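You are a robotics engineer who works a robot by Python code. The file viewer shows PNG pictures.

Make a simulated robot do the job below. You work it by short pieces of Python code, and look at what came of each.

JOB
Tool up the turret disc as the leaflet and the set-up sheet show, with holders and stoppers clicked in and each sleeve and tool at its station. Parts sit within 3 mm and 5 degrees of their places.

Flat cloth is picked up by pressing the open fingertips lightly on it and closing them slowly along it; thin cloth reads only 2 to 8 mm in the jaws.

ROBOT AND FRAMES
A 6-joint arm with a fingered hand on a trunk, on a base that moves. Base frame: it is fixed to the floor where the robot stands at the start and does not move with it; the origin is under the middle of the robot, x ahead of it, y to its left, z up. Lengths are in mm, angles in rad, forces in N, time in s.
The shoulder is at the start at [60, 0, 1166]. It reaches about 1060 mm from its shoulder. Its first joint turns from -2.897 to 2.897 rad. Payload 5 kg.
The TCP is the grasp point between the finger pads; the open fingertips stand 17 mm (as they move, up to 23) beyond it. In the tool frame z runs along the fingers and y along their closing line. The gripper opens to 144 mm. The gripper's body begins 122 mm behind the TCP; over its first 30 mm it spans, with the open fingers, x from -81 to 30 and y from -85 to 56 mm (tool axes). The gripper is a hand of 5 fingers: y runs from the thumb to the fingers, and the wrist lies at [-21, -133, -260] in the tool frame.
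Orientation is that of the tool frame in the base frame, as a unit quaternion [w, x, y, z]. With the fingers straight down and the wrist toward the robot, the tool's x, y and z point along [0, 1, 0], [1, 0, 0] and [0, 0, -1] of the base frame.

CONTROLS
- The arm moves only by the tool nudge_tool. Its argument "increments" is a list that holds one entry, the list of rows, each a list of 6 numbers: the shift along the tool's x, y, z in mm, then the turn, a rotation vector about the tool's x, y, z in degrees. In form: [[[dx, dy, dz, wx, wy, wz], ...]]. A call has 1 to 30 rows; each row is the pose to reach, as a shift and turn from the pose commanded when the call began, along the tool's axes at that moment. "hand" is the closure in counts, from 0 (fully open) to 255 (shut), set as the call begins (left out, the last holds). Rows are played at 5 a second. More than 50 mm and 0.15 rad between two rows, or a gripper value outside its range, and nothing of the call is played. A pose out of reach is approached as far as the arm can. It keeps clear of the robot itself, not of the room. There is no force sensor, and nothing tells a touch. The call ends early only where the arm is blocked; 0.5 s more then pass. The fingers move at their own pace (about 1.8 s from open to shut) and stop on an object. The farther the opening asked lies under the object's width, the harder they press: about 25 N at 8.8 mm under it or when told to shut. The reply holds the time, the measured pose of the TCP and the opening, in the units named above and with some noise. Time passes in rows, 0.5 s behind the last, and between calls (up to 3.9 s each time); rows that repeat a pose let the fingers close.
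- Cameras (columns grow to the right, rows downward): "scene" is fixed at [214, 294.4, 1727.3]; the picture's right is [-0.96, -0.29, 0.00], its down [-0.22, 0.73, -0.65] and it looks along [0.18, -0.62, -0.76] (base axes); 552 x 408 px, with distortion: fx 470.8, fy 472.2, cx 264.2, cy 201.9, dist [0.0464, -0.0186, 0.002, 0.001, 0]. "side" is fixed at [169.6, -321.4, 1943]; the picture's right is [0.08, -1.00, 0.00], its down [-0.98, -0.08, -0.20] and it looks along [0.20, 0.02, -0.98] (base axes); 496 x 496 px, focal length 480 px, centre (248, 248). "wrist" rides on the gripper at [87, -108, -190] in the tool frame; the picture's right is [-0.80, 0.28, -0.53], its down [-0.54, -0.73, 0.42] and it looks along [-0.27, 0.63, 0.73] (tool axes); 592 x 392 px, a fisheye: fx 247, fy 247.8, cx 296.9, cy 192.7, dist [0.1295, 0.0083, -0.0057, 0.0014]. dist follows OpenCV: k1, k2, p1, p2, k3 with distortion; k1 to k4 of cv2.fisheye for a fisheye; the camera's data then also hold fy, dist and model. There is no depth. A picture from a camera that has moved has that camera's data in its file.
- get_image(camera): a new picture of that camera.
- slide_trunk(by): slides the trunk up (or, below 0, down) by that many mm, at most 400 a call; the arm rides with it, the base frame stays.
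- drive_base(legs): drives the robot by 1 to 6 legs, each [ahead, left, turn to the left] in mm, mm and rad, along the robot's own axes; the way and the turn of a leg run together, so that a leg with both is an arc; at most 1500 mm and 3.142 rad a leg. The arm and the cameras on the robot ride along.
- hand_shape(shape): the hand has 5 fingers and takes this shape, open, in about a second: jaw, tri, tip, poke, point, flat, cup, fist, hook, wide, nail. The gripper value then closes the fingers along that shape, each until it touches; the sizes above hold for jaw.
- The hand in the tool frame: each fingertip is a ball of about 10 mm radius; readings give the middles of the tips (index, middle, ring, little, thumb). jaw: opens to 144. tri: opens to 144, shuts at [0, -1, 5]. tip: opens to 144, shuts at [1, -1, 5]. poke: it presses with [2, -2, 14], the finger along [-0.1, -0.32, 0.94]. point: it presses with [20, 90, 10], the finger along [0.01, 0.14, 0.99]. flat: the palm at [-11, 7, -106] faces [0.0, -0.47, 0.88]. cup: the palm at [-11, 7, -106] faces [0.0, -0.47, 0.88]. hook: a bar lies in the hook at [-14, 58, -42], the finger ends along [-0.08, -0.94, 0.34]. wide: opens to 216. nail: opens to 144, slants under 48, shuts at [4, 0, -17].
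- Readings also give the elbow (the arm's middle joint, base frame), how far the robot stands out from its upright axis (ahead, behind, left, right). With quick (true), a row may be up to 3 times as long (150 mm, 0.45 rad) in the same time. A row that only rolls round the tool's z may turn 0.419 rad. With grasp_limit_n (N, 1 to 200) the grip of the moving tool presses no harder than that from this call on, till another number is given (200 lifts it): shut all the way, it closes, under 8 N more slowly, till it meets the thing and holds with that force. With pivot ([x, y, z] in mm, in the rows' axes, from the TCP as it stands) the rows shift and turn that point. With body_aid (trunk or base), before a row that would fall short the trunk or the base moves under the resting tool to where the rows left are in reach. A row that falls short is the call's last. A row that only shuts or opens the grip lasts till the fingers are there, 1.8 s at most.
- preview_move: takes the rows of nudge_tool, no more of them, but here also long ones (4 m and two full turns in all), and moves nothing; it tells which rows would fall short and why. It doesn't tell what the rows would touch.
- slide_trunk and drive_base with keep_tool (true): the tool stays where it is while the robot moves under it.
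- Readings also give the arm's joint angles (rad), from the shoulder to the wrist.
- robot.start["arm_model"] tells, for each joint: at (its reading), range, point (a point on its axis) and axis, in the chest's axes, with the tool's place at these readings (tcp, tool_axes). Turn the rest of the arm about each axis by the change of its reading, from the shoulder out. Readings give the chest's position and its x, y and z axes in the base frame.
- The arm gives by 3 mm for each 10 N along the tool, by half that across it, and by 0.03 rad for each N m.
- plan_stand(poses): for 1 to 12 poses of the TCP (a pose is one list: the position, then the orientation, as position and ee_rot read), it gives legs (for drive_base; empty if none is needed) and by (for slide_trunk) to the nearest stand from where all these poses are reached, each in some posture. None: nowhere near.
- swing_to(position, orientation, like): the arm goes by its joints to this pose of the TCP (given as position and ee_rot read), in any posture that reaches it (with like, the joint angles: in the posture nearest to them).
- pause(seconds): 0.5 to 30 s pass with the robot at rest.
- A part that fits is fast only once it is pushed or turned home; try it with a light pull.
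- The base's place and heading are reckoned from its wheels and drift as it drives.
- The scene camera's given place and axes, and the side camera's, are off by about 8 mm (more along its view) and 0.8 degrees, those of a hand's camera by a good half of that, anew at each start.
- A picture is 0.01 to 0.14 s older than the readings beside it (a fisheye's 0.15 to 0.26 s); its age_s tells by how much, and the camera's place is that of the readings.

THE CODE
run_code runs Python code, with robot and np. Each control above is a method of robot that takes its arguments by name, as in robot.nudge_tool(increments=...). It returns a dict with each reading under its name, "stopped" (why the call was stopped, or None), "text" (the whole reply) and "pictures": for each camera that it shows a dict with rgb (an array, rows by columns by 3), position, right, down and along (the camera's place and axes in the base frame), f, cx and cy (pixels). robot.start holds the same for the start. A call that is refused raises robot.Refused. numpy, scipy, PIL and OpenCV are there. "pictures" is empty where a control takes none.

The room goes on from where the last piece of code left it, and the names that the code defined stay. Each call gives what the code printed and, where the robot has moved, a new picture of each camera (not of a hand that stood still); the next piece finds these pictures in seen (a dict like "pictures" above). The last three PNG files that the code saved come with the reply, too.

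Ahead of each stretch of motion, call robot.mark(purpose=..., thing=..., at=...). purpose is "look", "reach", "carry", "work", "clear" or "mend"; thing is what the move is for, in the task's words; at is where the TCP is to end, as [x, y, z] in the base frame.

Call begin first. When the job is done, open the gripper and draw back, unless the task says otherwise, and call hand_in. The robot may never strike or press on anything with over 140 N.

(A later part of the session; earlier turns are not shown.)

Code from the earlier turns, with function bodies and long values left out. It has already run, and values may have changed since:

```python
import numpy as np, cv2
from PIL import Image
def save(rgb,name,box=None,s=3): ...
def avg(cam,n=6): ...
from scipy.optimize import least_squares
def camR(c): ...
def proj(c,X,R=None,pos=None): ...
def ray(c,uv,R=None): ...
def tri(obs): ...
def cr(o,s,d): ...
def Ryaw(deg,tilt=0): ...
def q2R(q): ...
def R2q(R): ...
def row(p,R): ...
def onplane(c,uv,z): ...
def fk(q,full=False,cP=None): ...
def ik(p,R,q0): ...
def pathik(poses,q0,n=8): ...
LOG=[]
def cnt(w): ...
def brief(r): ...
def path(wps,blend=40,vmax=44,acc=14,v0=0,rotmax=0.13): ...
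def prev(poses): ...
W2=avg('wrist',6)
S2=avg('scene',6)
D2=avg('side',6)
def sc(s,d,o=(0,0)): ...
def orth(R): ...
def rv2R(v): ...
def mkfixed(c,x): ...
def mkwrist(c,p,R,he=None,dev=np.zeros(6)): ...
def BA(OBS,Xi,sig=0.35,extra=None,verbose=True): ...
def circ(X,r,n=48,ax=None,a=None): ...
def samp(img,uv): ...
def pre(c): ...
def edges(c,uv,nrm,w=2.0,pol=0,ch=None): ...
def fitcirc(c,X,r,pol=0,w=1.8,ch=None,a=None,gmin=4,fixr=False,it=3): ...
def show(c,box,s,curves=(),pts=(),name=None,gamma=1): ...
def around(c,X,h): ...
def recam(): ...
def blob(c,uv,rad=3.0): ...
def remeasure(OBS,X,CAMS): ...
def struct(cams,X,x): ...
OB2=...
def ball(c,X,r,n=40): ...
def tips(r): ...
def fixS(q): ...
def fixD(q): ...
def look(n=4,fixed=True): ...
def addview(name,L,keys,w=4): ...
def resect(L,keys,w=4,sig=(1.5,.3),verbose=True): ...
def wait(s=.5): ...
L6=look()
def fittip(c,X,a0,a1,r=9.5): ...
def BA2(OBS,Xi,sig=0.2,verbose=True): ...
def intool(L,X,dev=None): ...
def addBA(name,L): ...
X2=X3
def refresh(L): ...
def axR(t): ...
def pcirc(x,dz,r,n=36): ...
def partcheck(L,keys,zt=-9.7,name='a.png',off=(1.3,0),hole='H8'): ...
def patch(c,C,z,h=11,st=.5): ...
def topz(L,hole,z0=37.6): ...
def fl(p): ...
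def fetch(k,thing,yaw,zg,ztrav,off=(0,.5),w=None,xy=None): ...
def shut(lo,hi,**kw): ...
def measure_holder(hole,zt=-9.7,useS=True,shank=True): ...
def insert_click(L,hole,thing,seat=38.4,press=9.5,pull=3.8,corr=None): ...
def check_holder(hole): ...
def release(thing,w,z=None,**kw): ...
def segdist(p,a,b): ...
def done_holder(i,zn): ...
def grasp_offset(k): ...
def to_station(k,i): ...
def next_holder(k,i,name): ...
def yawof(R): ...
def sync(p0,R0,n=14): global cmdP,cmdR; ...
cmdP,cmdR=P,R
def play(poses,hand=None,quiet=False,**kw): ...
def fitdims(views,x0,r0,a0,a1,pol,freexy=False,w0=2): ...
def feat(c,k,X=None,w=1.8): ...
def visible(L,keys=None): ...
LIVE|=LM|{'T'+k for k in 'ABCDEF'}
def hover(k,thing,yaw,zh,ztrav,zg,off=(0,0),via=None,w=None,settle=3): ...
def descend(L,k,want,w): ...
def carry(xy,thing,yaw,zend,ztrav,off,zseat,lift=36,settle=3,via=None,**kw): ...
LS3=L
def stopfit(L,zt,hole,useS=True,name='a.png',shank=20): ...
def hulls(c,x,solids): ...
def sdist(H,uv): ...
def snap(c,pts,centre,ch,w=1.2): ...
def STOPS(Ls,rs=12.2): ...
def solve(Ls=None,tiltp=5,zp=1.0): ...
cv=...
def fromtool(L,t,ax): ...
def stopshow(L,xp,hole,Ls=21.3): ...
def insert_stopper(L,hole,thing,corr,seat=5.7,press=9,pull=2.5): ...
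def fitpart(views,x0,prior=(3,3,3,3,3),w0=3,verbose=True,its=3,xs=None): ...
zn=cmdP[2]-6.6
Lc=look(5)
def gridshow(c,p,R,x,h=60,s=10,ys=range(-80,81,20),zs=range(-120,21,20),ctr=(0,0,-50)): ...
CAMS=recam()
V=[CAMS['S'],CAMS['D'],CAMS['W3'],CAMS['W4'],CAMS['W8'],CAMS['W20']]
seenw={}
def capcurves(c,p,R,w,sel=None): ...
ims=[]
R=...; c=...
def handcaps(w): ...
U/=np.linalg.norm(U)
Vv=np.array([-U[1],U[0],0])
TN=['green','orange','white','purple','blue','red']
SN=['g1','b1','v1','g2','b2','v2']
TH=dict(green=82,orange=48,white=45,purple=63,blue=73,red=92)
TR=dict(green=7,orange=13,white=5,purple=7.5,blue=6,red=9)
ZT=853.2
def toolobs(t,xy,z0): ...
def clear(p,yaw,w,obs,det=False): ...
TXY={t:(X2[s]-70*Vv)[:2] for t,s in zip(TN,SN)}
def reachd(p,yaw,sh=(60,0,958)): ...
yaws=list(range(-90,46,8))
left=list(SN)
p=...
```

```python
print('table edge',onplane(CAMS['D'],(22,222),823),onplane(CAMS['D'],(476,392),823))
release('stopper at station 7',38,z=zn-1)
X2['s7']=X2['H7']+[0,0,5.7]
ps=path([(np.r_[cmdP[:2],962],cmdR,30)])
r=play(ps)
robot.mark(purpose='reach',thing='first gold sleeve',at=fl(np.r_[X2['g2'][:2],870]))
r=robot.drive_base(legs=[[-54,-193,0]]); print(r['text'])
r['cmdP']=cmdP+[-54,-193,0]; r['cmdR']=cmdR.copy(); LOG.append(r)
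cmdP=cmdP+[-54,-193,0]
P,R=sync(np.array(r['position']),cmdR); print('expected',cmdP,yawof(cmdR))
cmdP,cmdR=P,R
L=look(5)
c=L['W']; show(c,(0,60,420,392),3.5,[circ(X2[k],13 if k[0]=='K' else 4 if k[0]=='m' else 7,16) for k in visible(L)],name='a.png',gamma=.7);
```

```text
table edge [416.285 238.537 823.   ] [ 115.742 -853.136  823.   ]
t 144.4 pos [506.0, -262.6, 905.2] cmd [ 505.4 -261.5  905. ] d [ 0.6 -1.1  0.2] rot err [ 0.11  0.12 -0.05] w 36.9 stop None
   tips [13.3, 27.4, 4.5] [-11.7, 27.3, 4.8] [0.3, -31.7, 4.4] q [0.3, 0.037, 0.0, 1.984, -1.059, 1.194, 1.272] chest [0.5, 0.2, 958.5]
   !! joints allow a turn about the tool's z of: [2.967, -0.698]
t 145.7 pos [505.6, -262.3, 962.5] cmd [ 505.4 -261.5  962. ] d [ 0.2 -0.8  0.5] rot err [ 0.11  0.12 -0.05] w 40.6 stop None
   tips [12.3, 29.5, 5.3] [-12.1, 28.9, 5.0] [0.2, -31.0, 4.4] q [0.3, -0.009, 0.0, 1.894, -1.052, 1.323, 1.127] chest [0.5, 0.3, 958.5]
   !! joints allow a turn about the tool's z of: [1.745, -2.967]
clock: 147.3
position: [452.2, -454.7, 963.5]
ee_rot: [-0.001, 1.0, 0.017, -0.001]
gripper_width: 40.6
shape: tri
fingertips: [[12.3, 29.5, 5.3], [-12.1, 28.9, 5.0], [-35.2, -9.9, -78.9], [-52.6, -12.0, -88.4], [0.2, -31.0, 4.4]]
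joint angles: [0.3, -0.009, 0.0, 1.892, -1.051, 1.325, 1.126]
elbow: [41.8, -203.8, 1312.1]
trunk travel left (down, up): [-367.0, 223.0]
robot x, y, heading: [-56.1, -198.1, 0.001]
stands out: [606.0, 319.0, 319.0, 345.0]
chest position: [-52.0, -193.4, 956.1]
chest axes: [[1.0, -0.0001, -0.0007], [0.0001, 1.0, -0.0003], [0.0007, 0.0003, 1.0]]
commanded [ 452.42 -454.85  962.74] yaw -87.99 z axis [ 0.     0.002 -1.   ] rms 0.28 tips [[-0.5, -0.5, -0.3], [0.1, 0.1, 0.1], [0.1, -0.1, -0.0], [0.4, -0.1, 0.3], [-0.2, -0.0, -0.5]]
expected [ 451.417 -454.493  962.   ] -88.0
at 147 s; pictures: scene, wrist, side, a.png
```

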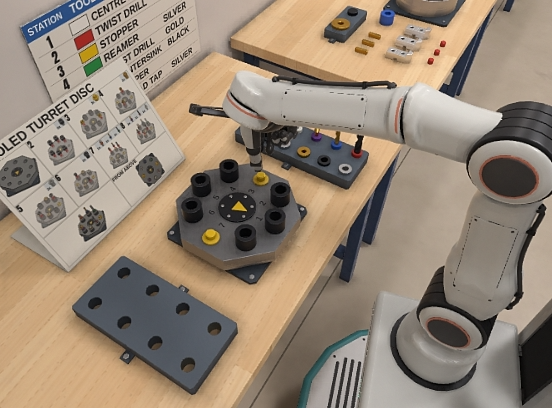

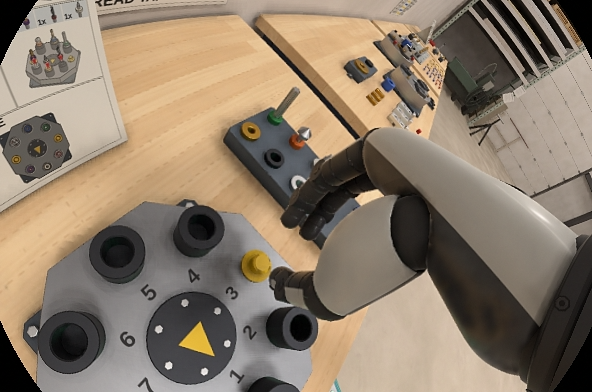

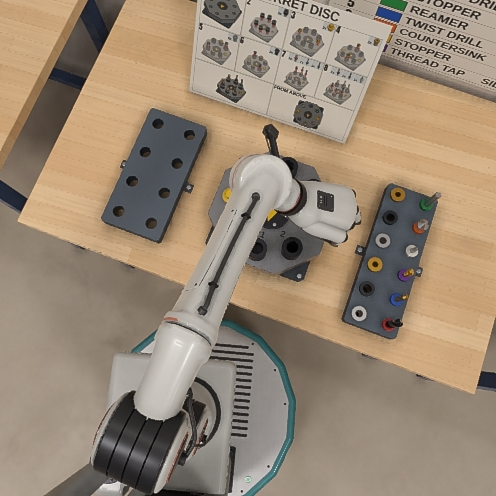

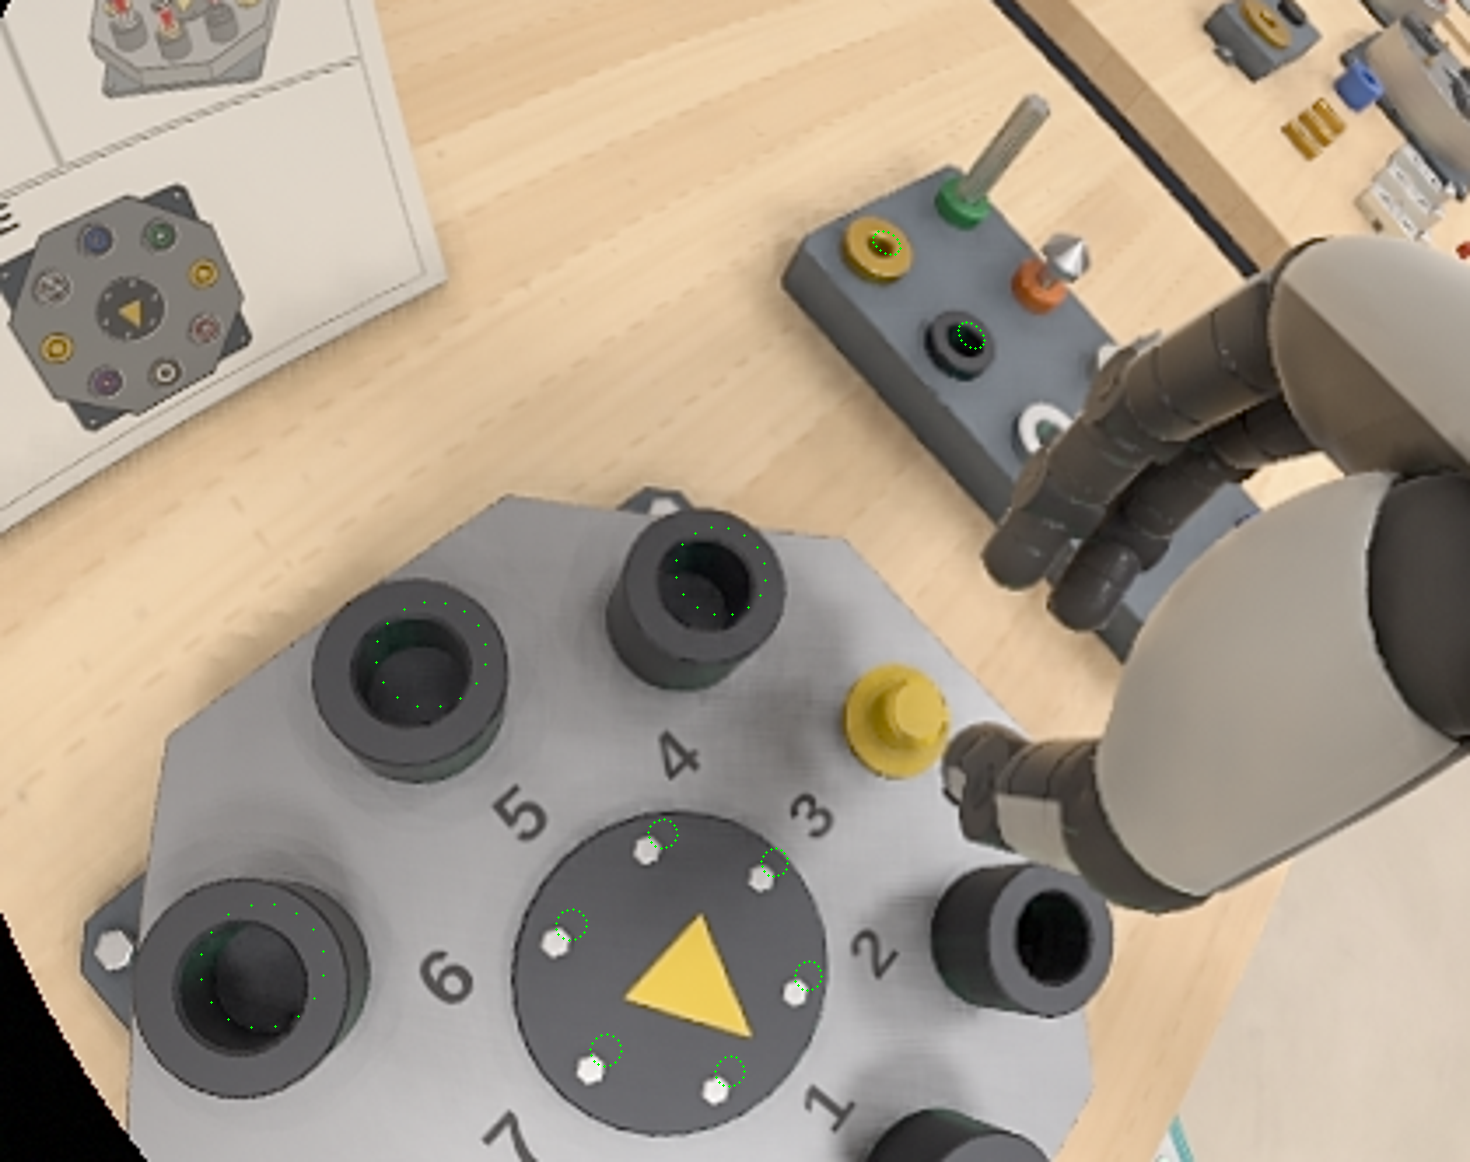

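```python
def resect(L,keys,w=4,sig=(2.5,.35),verbose=True,dev0=None):
    dev=np.zeros(6) if dev0 is None else np.array(dev0,float)
    for it in range(4):
        c=mkwrist(L['raw'],L['p'],L['R'],dev=dev); o={}
        for k in keys:
            f=feat(c,k,w=w if it==0 else 2.5 if it==1 else 2)
            if f and f['rms']<.33 and f['n']>30: o[k]=f['uv']
        if not o: break
        Xs=np.array([X2[k] for k in o]); U_=np.array(list(o.values()))
        def g(d):
            e=(proj(mkwrist(L['raw'],L['p'],L['R'],dev=d),Xs)-U_).ravel()/.2
            return np.r_[np.sign(e)*2*np.sqrt(2*(np.sqrt(1+(e/2)**2)-1)),d[:3]/sig[0],d[3:]/sig[1]]
        s=least_squares(g,dev); dev=s.x
    L['dev']=dev; L['Wr']=mkwrist(L['raw'],L['p'],L['R'],dev=dev); L['obs']=o
    if verbose and o: print('dev',dev.round(2),'n',len(o),'rms %.2f'%np.sqrt(((.2*s.fun[:-6])**2).mean()),list(o))
    return dev
resect(L,visible(L),w=7,sig=(8,1))
```

```text
dev [-1.32 -6.12 -0.36  0.1   0.08 -0.  ] n 11 rms 0.18 ['K4', 'K5', 'K6', 'b1', 'g1', 'm0', 'm1', 'm2', 'm3', 'm4', 'm5']
at 147 s; pictures: none, as the robot has not moved
```

```python
cmdP=cmdP+[-3.8,-5.6,0]; ODO=np.array([-3.8,-5.6,0])
def fl(p): return [float(round(v,1)) for v in np.array(p)-ODO]
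YS=35
def hover(k,thing,yaw,zh,ztrav,zg,off=(0,0),via=None,w=None,settle=3,bias=(0,0),xy=None):
    R=Ryaw(yaw); G=np.r_[(X2[k][:2] if xy is None else xy)-np.array(bias),zh]-R@np.r_[off,0]
    robot.mark(purpose='reach',thing=thing,at=fl(np.r_[G[:2],zg]))
    up=[(np.r_[cmdP[:2],ztrav],cmdR,30)] if ztrav>cmdP[2]+3 else []
    wp=up+([via] if via else [])+[(np.r_[G[:2],ztrav],R),(G+[0,0,8],R,22),(G,R,6)]
    ps=path(wp,blend=([14] if up else [])+([60] if via else [])+[22,3])
    return play(ps+ps[-1:]*settle,hand=None if w is None else cnt(w))
hover('g2','first gold sleeve',YS,885,960,870,off=(-.5,1),w=46,bias=(-.5,-2))
L=look(5); resect(L,visible(L),w=5); print('in tool',intool(L,X2['g2']))
c=L['Wr']; k='g2'
a=show(c,(200,150,380,340),5,[circ(X2[k]+[0,0,.5],16.8),(circ(X2[k],6.3,16),0)],gamma=.8)
c=L['S']; b=show(c,around(c,cmdP+[0,0,20],47),10,gamma=.7)
Image.fromarray(np.hstack([a[:940],b])).save('a.png')
```

```text
t 153.2 pos [384.2, -600.8, 885.1] cmd [ 379.6 -604.6  885. ] d [4.6 3.8 0.1] rot err [-0.05  0.15 -0.13] w 47.2 stop None
   tips [11.7, 32.6, 5.1] [-12.0, 32.6, 4.3] [-0.2, -35.2, 3.2] q [1.061, 0.412, 0.0, 1.552, 0.202, 1.569, -2.353] chest [-52.1, -195.6, 959.1]
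   !! joints allow a turn about the tool's z of: [1.222, -0.524]
dev [ 2.18  0.88  0.05 -0.09 -0.12 -0.07] n 14 rms 0.17 ['K1', 'K2', 'K4', 'K5', 'K6', 'TB', 'b2', 'm0', 'm1', 'm2', 'm4', 'm5', 'p2', 'v2']
in tool [-1.269 -2.863 22.935]
at 153 s; pictures: scene, wrist, side, a.png
```

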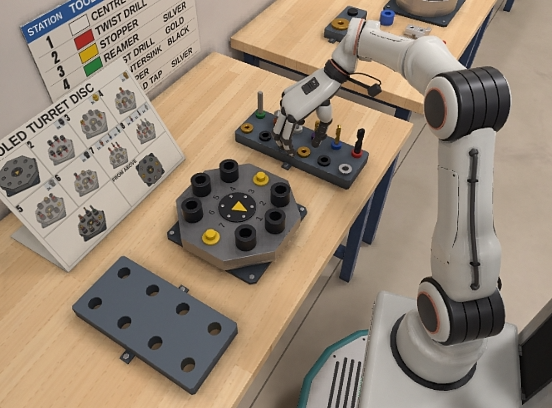

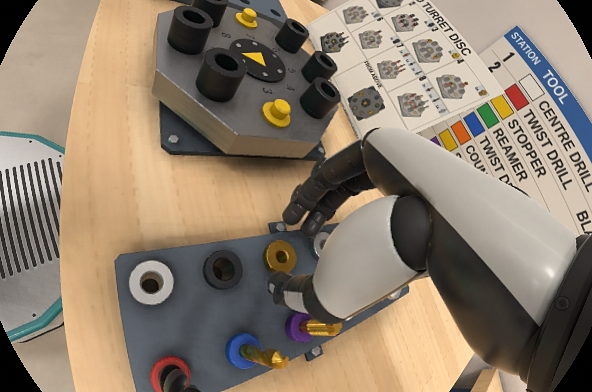

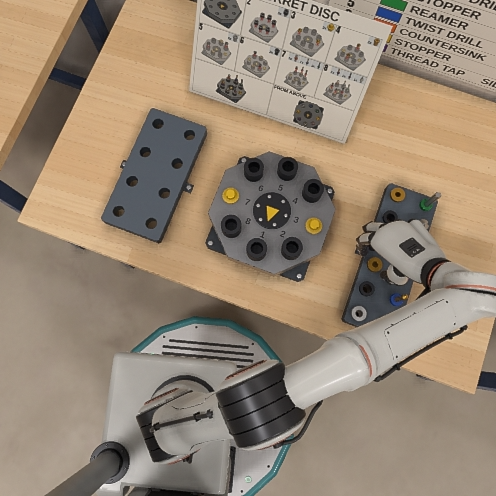

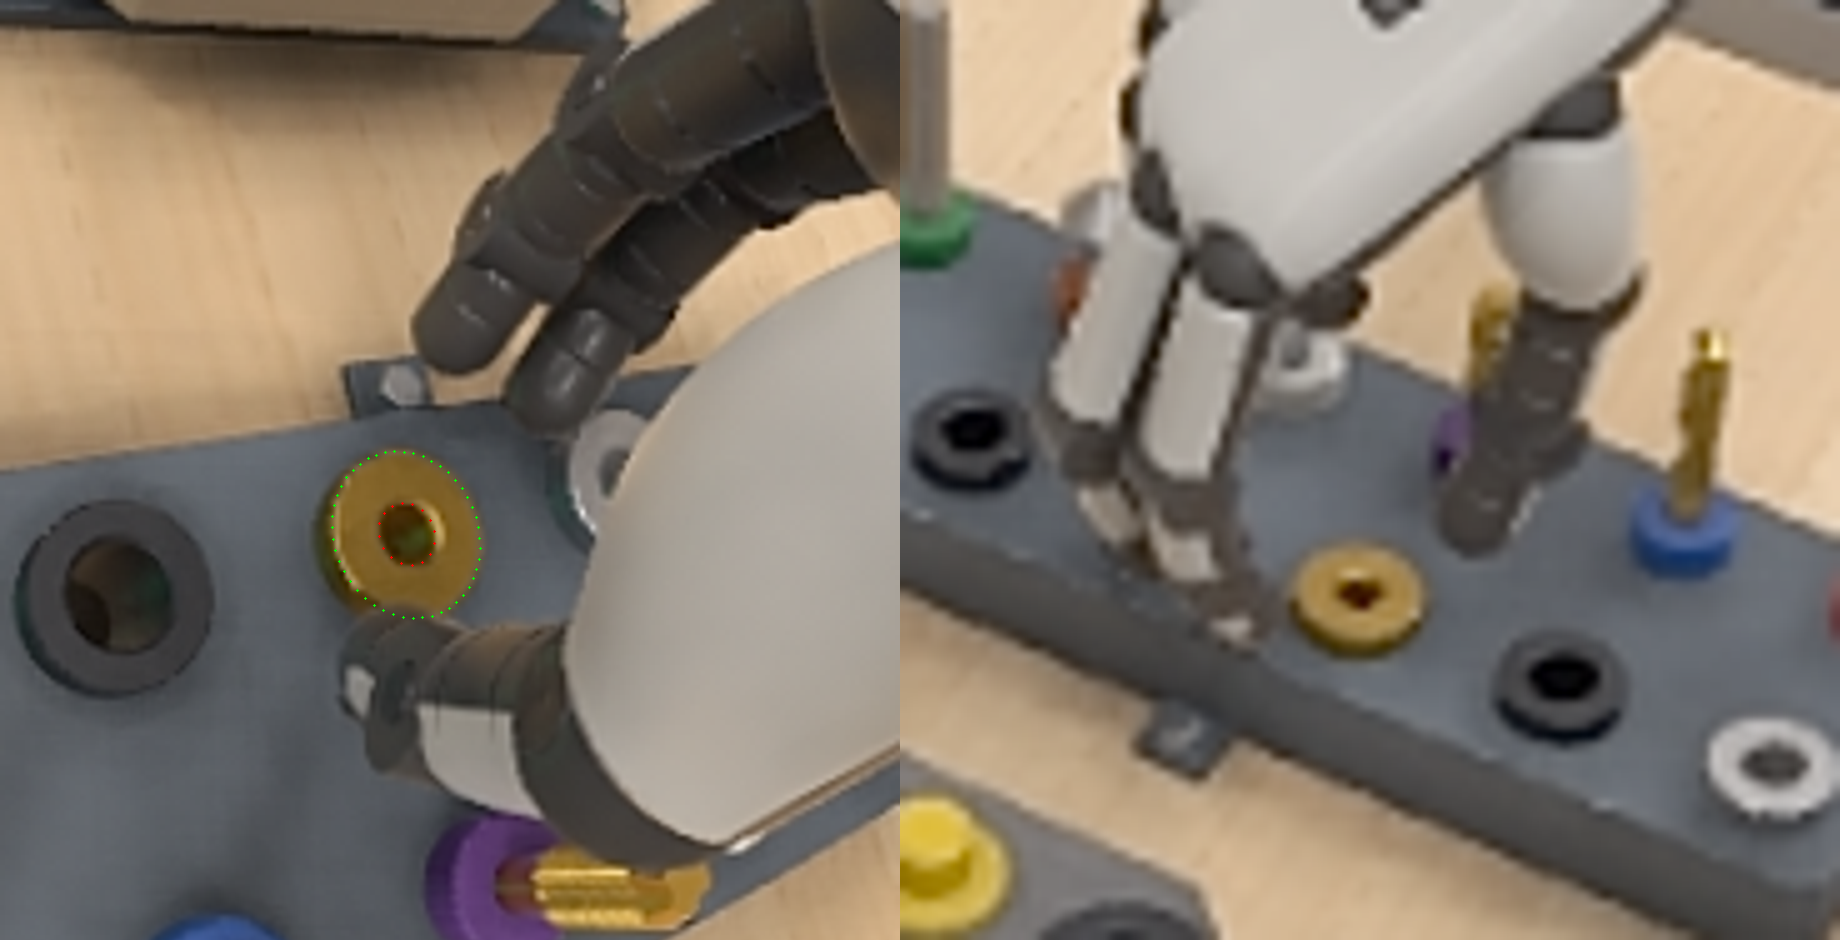

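```python
def SLV(k,foot=True):
    rb={'g':6.4,'v':8.1,'b':9.9}[k[0]]
    return [(0,rb,-180,180,1),(.5,16.8,-180,180,0)]+([(-7.6,16.7,-70,10,0)] if foot else [])
def sleeve_in_hand(L,k,zt,zp=.7):
    x0=np.r_[L['p']+L['dev'][:3]+L['R']@np.array([-.5,0,zt]),0,0]
    xw,M=fitpart([(L['Wr'],SLV(k),1)],x0,prior=(3,3,zp,3,3),w0=3)
    print('in tool',intool(L,xw[:3]).round(2)); return xw
descend(L,'g2',(-.6,.6,7.2),46)
r=play([(cmdP.copy(),cmdR)],hand=255,grasp_limit_n=8)
Lg=look(4,False); LIVE.discard('g2'); resect(Lg,visible(Lg)); o=intool(Lg,X2['g2']); print('grasp: in tool',o)
assert 24<r['gripper_width']<34
robot.mark(purpose='carry',thing='gold sleeve for station 1',at=fl(np.r_[X2['H1'][:2],937]))
ps=path([(cmdP+[0,0,16],cmdR,8)]); r=play(ps+ps[-1:]*2)
L1=look(4,False); resect(L1,visible(L1)); x1=sleeve_in_hand(L1,'g2',o[2])
cv=lambda x:[pcirc(x,.5,16.8),pcirc(x,0,6.4,18),(pcirc(x,-7.6,16.7),0)]
a=show(Lg['Wr'],(250,205,330,290),10,cv(np.r_[X2['g2'],0,0]),gamma=.8); b=show(L1['Wr'],(250,205,330,290),10,cv(x1),gamma=.8)
Image.fromarray(np.hstack([a,b])).save('a.png')
```

```text
move [ -2.45  -2.53 -15.74]
t 154.3 pos [380.0, -601.9, 869.5] cmd [ 377.1 -607.1  869.3] d [2.9 5.2 0.2] rot err [-0.05  0.15 -0.13] w 47.8 stop None
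   tips [11.7, 32.6, 5.1] [-12.0, 32.6, 4.3] [-0.2, -35.2, 3.2] q [1.066, 0.426, 0.0, 1.567, 0.216, 1.543, -2.365] chest [-52.1, -195.6, 959.2]
   !! joints allow a turn about the tool's z of: [1.222, -0.524]
t 155.0 pos [379.6, -602.3, 869.8] cmd [ 377.1 -607.1  869.3] d [2.5 4.8 0.5] rot err [-0.15  0.21 -0.18] w 36.9 stop None
   tips [12.4, 27.5, 4.9] [-11.8, 25.6, 5.0] [0.0, -29.3, 4.3] q [1.066, 0.426, 0.0, 1.567, 0.213, 1.543, -2.365] chest [-52.2, -195.6, 959.1]
   !! joints allow a turn about the tool's z of: [1.222, -0.524]
dev [ 0.9   1.74  1.15 -0.01  0.1  -0.02] n 11 rms 0.17 ['K2', 'K4', 'K5', 'K6', 'm0', 'm1', 'm2', 'm4', 'm5', 'p2', 'v2']
grasp: in tool [-2.094  1.183  8.3  ]
Traceback (most recent call last):
  File "code71", line 12, in <module>
    assert 24<r['gripper_width']<34
           ^^^^^^^^^^^^^^^^^^^^^^^^
AssertionError
at 155 s; pictures: scene, wrist, side
```

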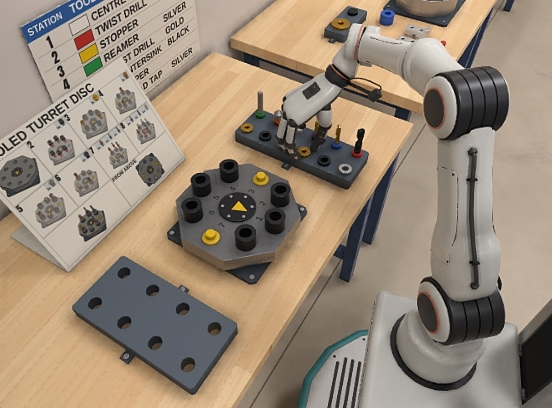

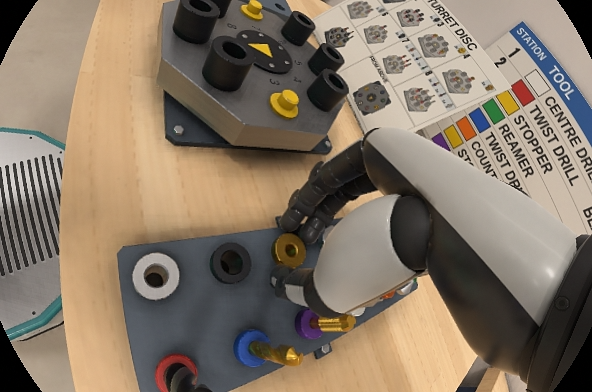

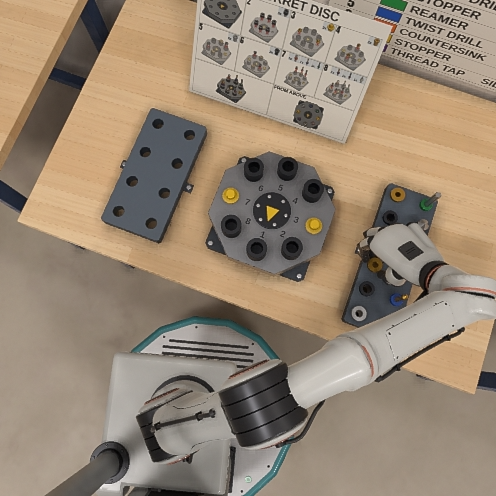

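```python
r=play([(cmdP.copy(),cmdR)]*3,hand=255,grasp_limit_n=8)
Lg=look(4,False); resect(Lg,visible(Lg)); o=intool(Lg,X2['g2']); print('grasp: in tool',o)
cv=lambda x:[pcirc(x,.5,16.8),pcirc(x,0,6.4,18),(pcirc(x,-7.6,16.7),0)]
show(Lg['Wr'],(250,205,330,290),10,cv(np.r_[X2['g2'],0,0]),gamma=.7,name='a.png');
```

```text
t 156.4 pos [379.5, -602.3, 870.0] cmd [ 377.1 -607.1  869.3] d [2.4 4.8 0.7] rot err [-0.05  0.15 -0.03] w 26.0 stop None
   tips [11.6, 21.1, 5.2] [-11.9, 22.1, 5.0] [-0.2, -25.4, 3.6] q [1.066, 0.426, 0.0, 1.566, 0.213, 1.545, -2.365] chest [-52.2, -195.6, 959.1]
   !! joints allow a turn about the tool's z of: [1.222, -0.524]
dev [ 0.79  1.7   1.45  0.01  0.1  -0.01] n 11 rms 0.17 ['K2', 'K4', 'K5', 'K6', 'm0', 'm1', 'm2', 'm4', 'm5', 'p2', 'v2']
grasp: in tool [-2.127  1.297  8.594]
at 156 s; pictures: scene, wrist, side, a.png
```

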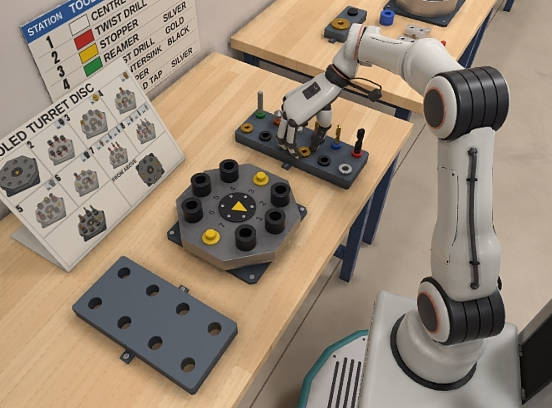

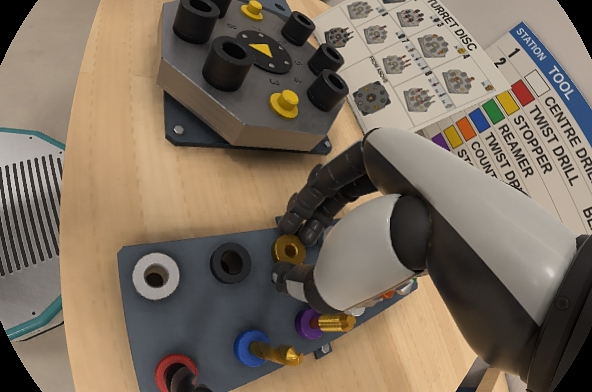

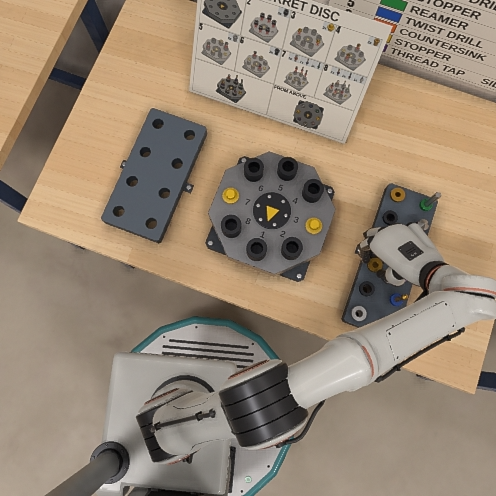

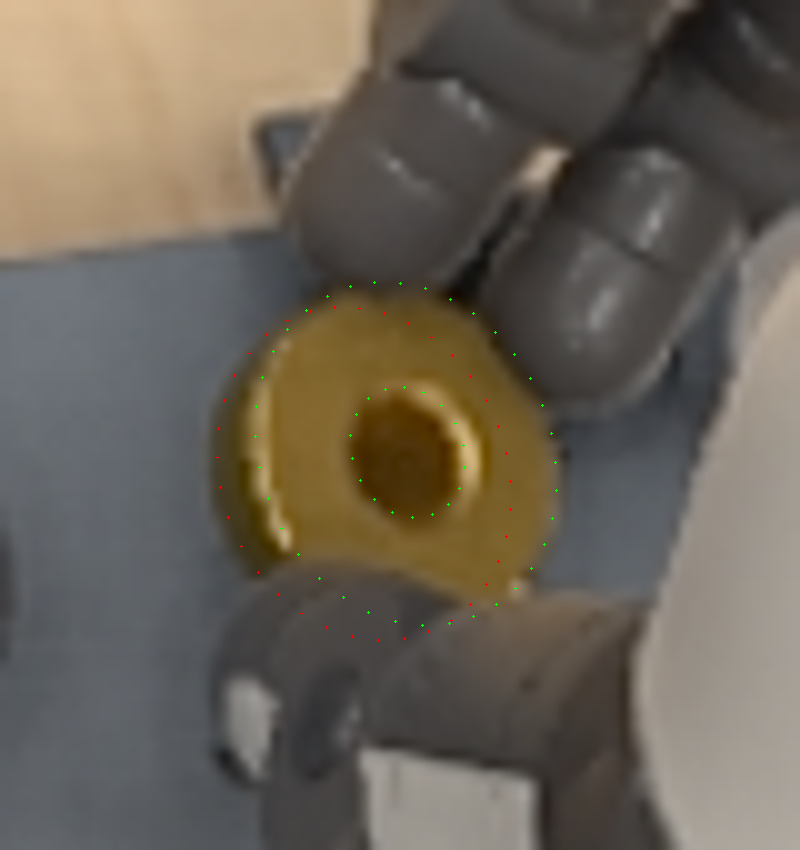

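```python
robot.mark(purpose='carry',thing='gold sleeve for station 1',at=fl(np.r_[X2['H1'][:2],937]))
xg=sleeve_in_hand(Lg,'g2',o[2],.1); ug=fitcirc(Lg['Wr'],xg[:3],6.4,pol=1)['uv']
ps=path([(cmdP+[0,0,16],cmdR,8)]); r=play(ps+ps[-1:]*3)
L1=look(4,True); resect(L1,visible(L1)); x1=sleeve_in_hand(L1,'g2',o[2],1.5); u1=fitcirc(L1['Wr'],x1[:3],6.4,pol=1)['uv']; print(ug,u1)
a=show(L1['Wr'],(250,205,330,290),10,cv(x1),gamma=.7); b=show(L1['S'],around(L1['S'],x1[:3],21),20,cv(x1),gamma=.7)
Image.fromarray(np.hstack([a[:840],b])).save('a.png')
```

```text
part [ 379.33 -606.97  862.12   -0.76    0.09] (0, 6.4) n48 0.11/0.10; (0.5, 16.8) n41 -0.03/0.30; (-7.6, 16.7) n9 -0.49/0.09;
in tool [-2.08  0.31  8.59]
t 158.2 pos [380.3, -603.2, 885.9] cmd [ 377.1 -607.1  885.3] d [3.2 3.9 0.6] rot err [-0.05  0.15 -0.13] w 0.0 stop None
   tips [12.7, 10.1, 5.3] [-12.6, 9.5, 5.5] [-0.3, -11.8, 5.5] q [1.066, 0.414, 0.0, 1.548, 0.197, 1.576, -2.36] chest [-52.0, -195.6, 959.1]
   !! joints allow a turn about the tool's z of: [1.222, -0.524]
dev [ 1.3   2.13  1.36 -0.19 -0.07 -0.04] n 14 rms 0.21 ['K1', 'K2', 'K4', 'K5', 'K6', 'TB', 'b2', 'm0', 'm1', 'm2', 'm4', 'm5', 'p2', 'v2']
part [ 378.38 -607.29  879.06    0.25   -1.75] (0, 6.4) n19 -0.22/0.39; (0.5, 16.8) n27 -0.08/0.47; (-7.6, 16.7) n6 -1.13/0.28;
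in tool [-1.83 -1.33  7.57]
[290.55  251.006] [289.168 252.645]
at 158 s; pictures: scene, wrist, side, a.png
```

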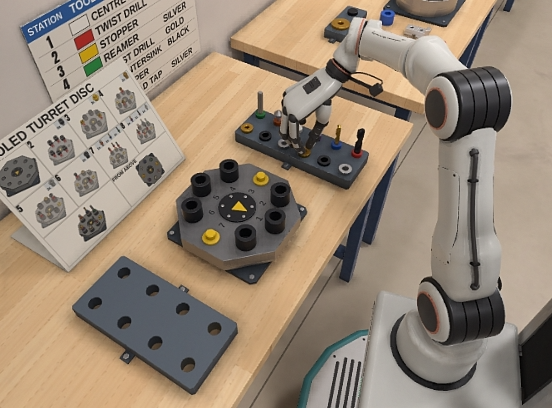

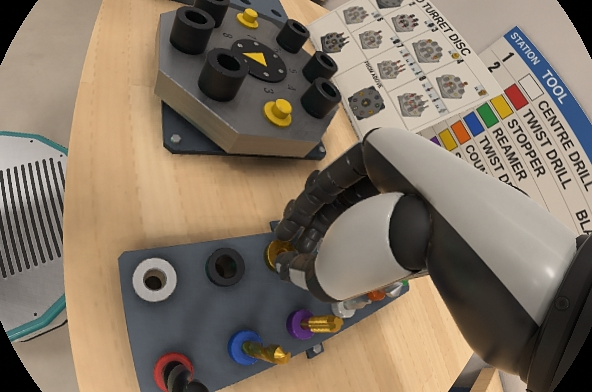

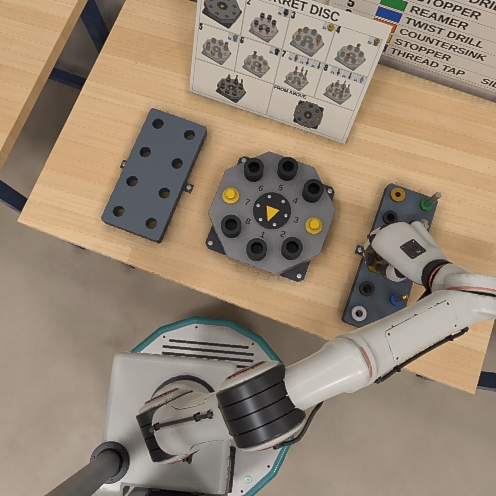

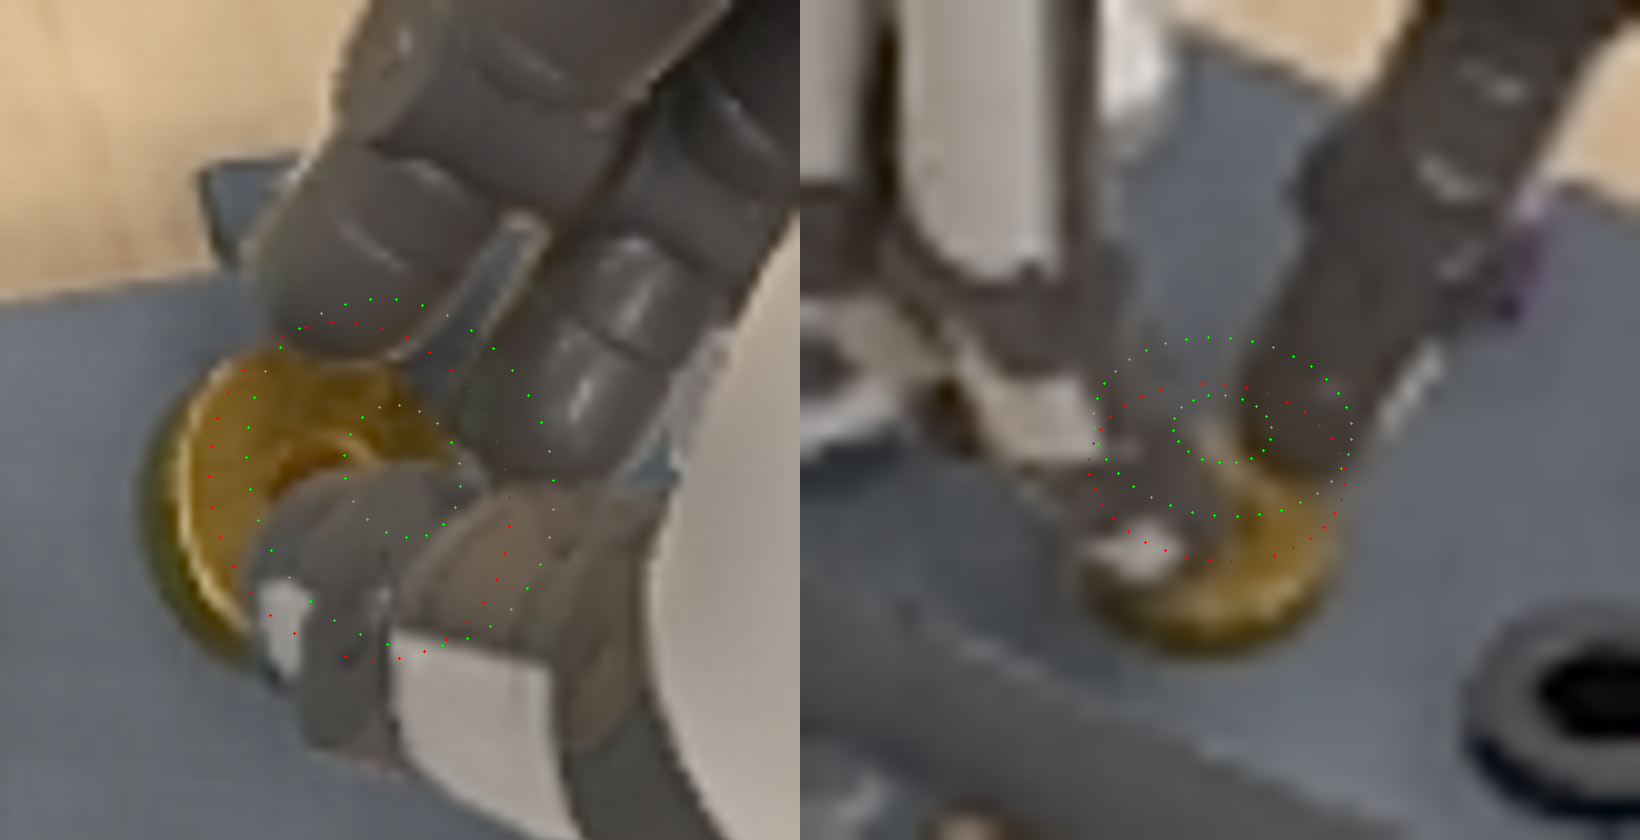

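```python
LIVE.add('g2')
robot.mark(purpose='mend',thing='first gold sleeve, new grip',at=fl(np.r_[X2['g2'][:2],860]))
ps=path([(np.r_[cmdP[:2],966],cmdR)]); r=play(ps,hand=cnt(44))
r=robot.hand_shape(shape='nail'); r['cmdP']=cmdP.copy(); r['cmdR']=cmdR.copy(); LOG.append(r); brief(r); print(r['fingertips'])
ps=path([(np.r_[cmdP[:2],962],cmdR)]); r=play(ps[-1:],hand=cnt(44)); print(r['fingertips'])
```

```text
t 159.7 pos [379.7, -599.9, 967.5] cmd [ 377.1 -607.1  966. ] d [2.6 7.2 1.5] rot err [-0.1   0.05 -0.13] w 42.2 stop None
   tips [13.3, 32.4, 5.0] [-11.8, 32.4, 4.5] [0.0, -32.9, 4.7] q [1.066, 0.36, 0.0, 1.424, 0.099, 1.761, -2.327] chest [-52.1, -195.6, 959.1]
   !! joints allow a turn about the tool's z of: [3.84, -0.524]
t 160.6 pos [379.8, -599.9, 967.7] cmd [ 377.1 -607.1  966. ] d [2.7 7.2 1.7] rot err [-0.05  0.15 -0.13] w 137.9 stop None
   tips [1.2, 78.6, 5.0] [-13.4, -6.0, -62.8] [-0.4, -80.4, 2.8] q [1.066, 0.36, 0.0, 1.422, 0.099, 1.763, -2.327] chest [-52.1, -195.6, 959.1]
[[1.2, 78.6, 5.0], [-13.4, -6.0, -62.8], [-35.6, -9.9, -77.4], [-52.6, -11.4, -88.3], [-0.4, -80.4, 2.8]]
t 161.3 pos [381.0, -601.4, 963.3] cmd [ 377.1 -607.1  962. ] d [3.9 5.7 1.3] rot err [-0.05  0.15 -0.13] w 107.4 stop None
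   tips [1.1, 62.8, 6.0] [-12.9, -6.5, -66.9] [0.8, -65.0, 4.7] q [1.065, 0.363, 0.0, 1.431, 0.105, 1.752, -2.328] chest [-52.1, -195.6, 959.1]
   !! joints allow a turn about the tool's z of: [3.84, -0.524]
[[1.1, 62.8, 6.0], [-12.9, -6.5, -66.9], [-35.6, -9.9, -77.4], [-52.6, -11.4, -88.3], [0.8, -65.0, 4.7]]
at 162 s; pictures: scene, wrist, side
```

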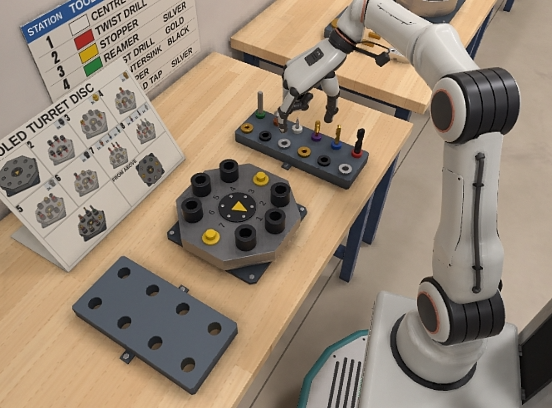

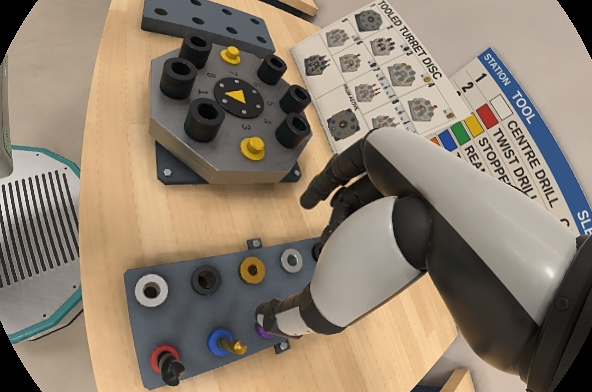

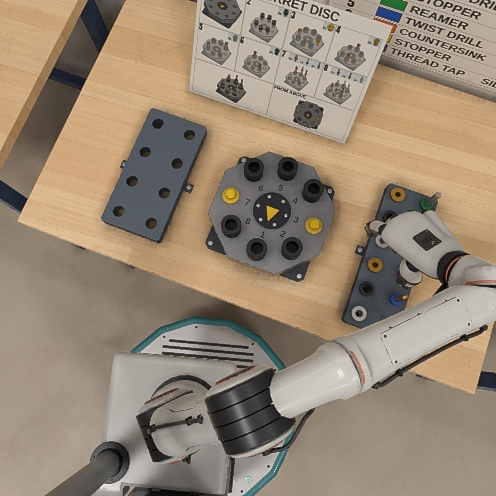

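```python
t=np.r_[cmdP[:2],886]
ps=path([(t+[0,0,55],cmdR,8),(t+[0,0,8],cmdR,18),(t,cmdR,6)],blend=3); r=play(ps+ps[-1:]*3,hand=cnt(44),grasp_limit_n=12); print(r['fingertips'])
L=look(5); resect(L,visible(L),w=5); print('in tool',intool(L,X2['g2']))
c=L['Wr']; k='g2'; T=np.array(tips(r))+L['dev'][:3]
a=show(c,(230,170,370,320),6,[circ(X2[k]+[0,0,.5],16.8),(circ(X2[k],6.3,16),0)]+[(ball(c,T[i],9.5,20),2) for i in (0,4)],gamma=.7)
c=L['S']; b=show(c,around(c,cmdP+[0,0,10],30),15,[(ball(c,T[i],9.5,20),2) for i in (0,4)],gamma=.7)
Image.fromarray(np.hstack([a,b])).save('a.png')
```

```text
t 164.4 pos [382.0, -600.3, 886.6] cmd [ 377.1 -607.1  886. ] d [4.9 6.8 0.6] rot err [-0.05  0.15 -0.13] w 43.3 stop None
   tips [2.6, 32.3, -16.0] [-13.6, -5.0, -66.6] [1.9, -35.4, -18.1] q [1.065, 0.41, 0.0, 1.55, 0.197, 1.578, -2.356] chest [-52.0, -195.6, 959.1]
   !! joints allow a turn about the tool's z of: [1.222, -0.524]
[[2.6, 32.3, -16.0], [-13.6, -5.0, -66.6], [-35.6, -9.9, -77.4], [-50.8, -11.7, -87.9], [1.9, -35.4, -18.1]]
dev [ 2.18  3.66  1.52 -0.09 -0.11 -0.07] n 14 rms 0.18 ['K1', 'K2', 'K4', 'K5', 'K6', 'TB', 'b2', 'm0', 'm1', 'm2', 'm4', 'm5', 'p2', 'v2']
in tool [-2.871 -0.994 25.41 ]
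at 164 s; pictures: scene, wrist, side, a.png
```

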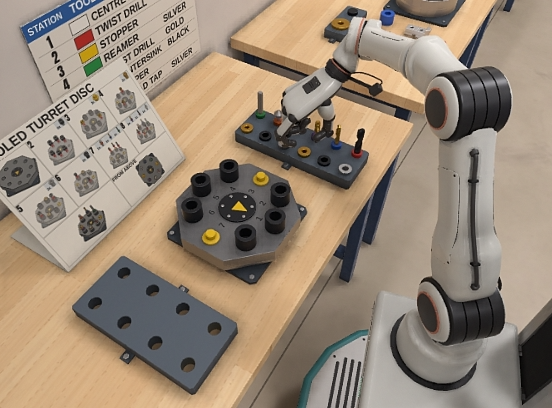

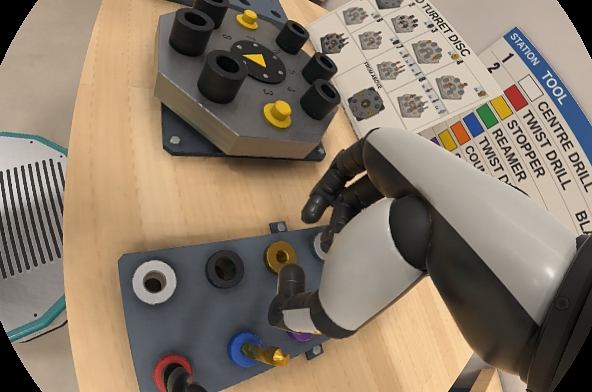

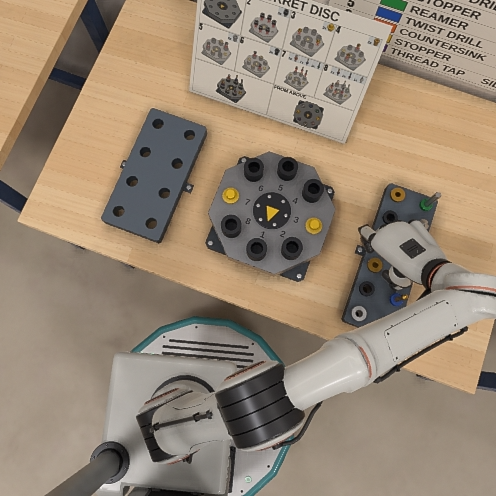

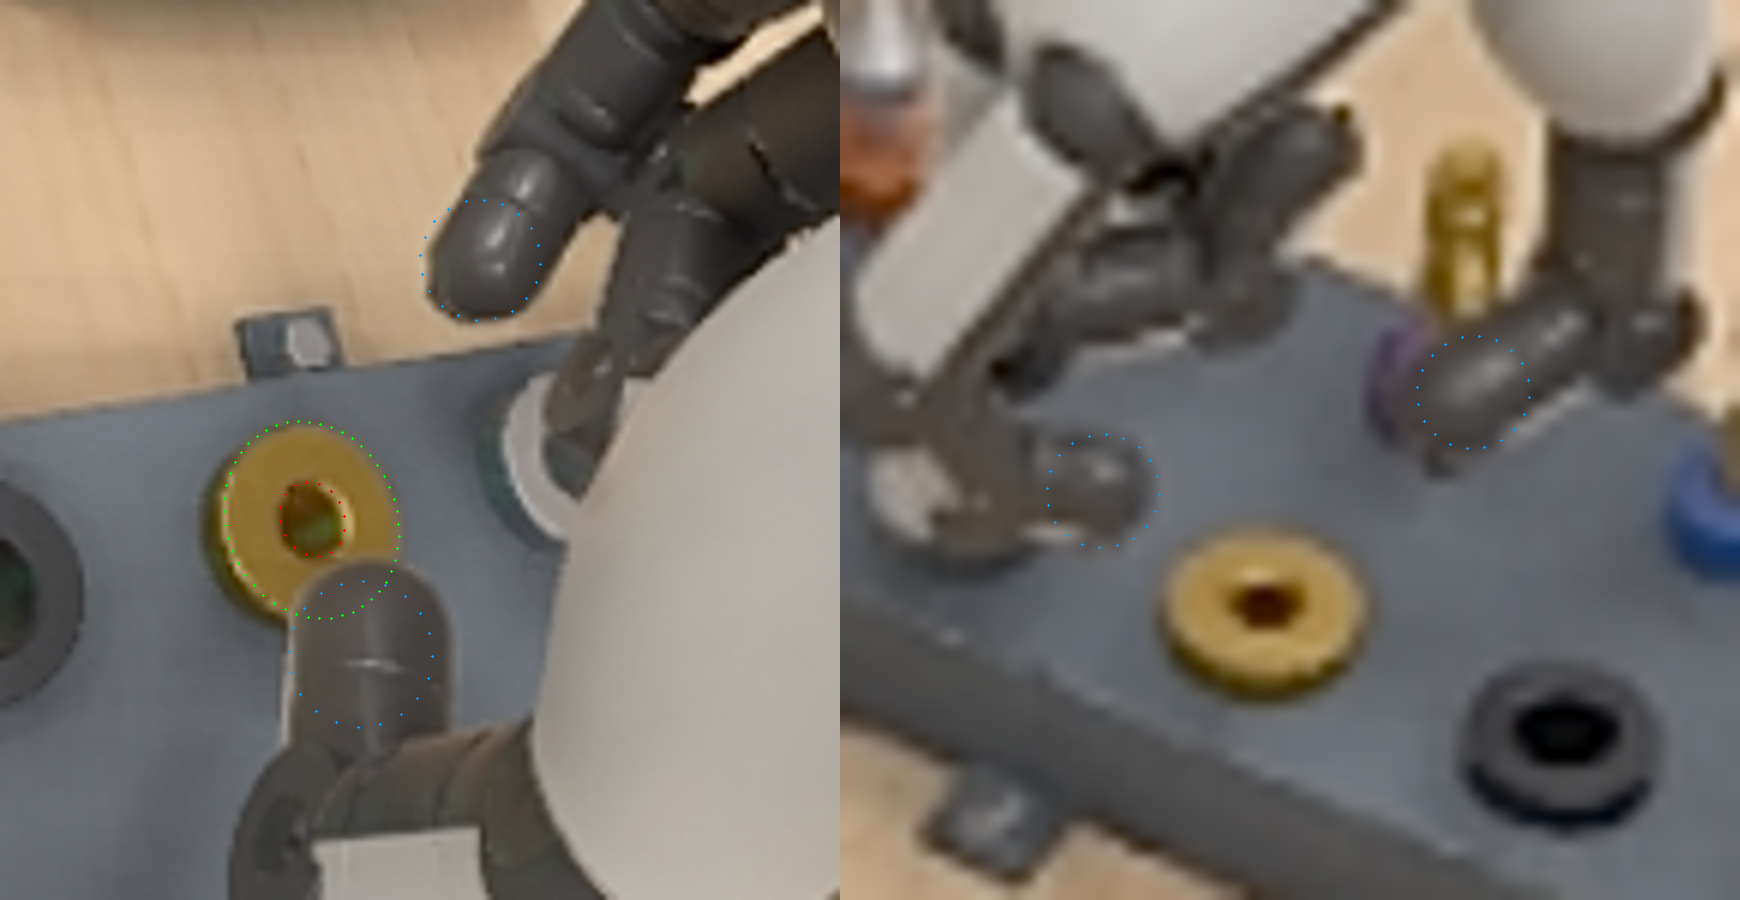

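```python
descend(L,'g2',(1.2,-.6,-13.5),44)
r=play([(cmdP.copy(),cmdR)]*2)
L2=look(5); resect(L2,visible(L2),w=5); print('in tool',intool(L2,X2['g2']))
def sshow(L,k,x=None):
    x=np.r_[X2[k],0,0] if x is None else x; rb={'g':6.4,'v':8.1,'b':9.9}[k[0]]
    cv=[pcirc(x,.5,16.8),pcirc(x,0,rb,18),(pcirc(x,-7.6,16.7),0)]
    a=show(L['Wr'],(245,185,365,305),7,cv,gamma=.7); c=L['S']; b=show(c,around(c,x[:3]+[0,0,12],35),12,cv,gamma=.7)
    Image.fromarray(np.hstack([a,b])).save('a.png')
sshow(L2,'g2')
show(L2['Wr'],(200,260,400,392),6,name='b.png',gamma=.7);
```

```text
move [  2.01  -3.56 -38.91]
t 166.3 pos [382.2, -604.7, 846.8] cmd [ 379.1 -610.7  847.1] d [ 3.1  6.  -0.3] rot err [ 0.05  0.1  -0.13] w 43.8 stop None
   tips [1.7, 31.9, -16.8] [-13.6, -5.0, -66.6] [1.9, -35.4, -18.1] q [1.068, 0.456, 0.0, 1.583, 0.243, 1.499, -2.381] chest [-52.1, -195.6, 959.2]
   !! joints allow a turn about the tool's z of: [1.222, -0.524]
t 166.8 pos [382.2, -604.5, 847.0] cmd [ 379.1 -610.7  847.1] d [ 3.1  6.2 -0.1] rot err [ 0.1  -0.05 -0.13] w 43.3 stop None
   tips [1.9, 32.2, -16.2] [-13.6, -5.0, -66.6] [1.9, -35.4, -18.1] q [1.068, 0.456, 0.0, 1.583, 0.244, 1.501, -2.381] chest [-52.1, -195.6, 959.2]
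   !! joints allow a turn about the tool's z of: [1.222, -0.524]
dev [ 0.17  3.48  0.05  0.21 -0.21 -0.07] n 9 rms 0.17 ['K2', 'K4', 'K5', 'm0', 'm1', 'm2', 'm5', 'p2', 'v2']
in tool [  0.148   1.239 -14.968]
at 167 s; pictures: scene, wrist, side, a.png, b.png
```

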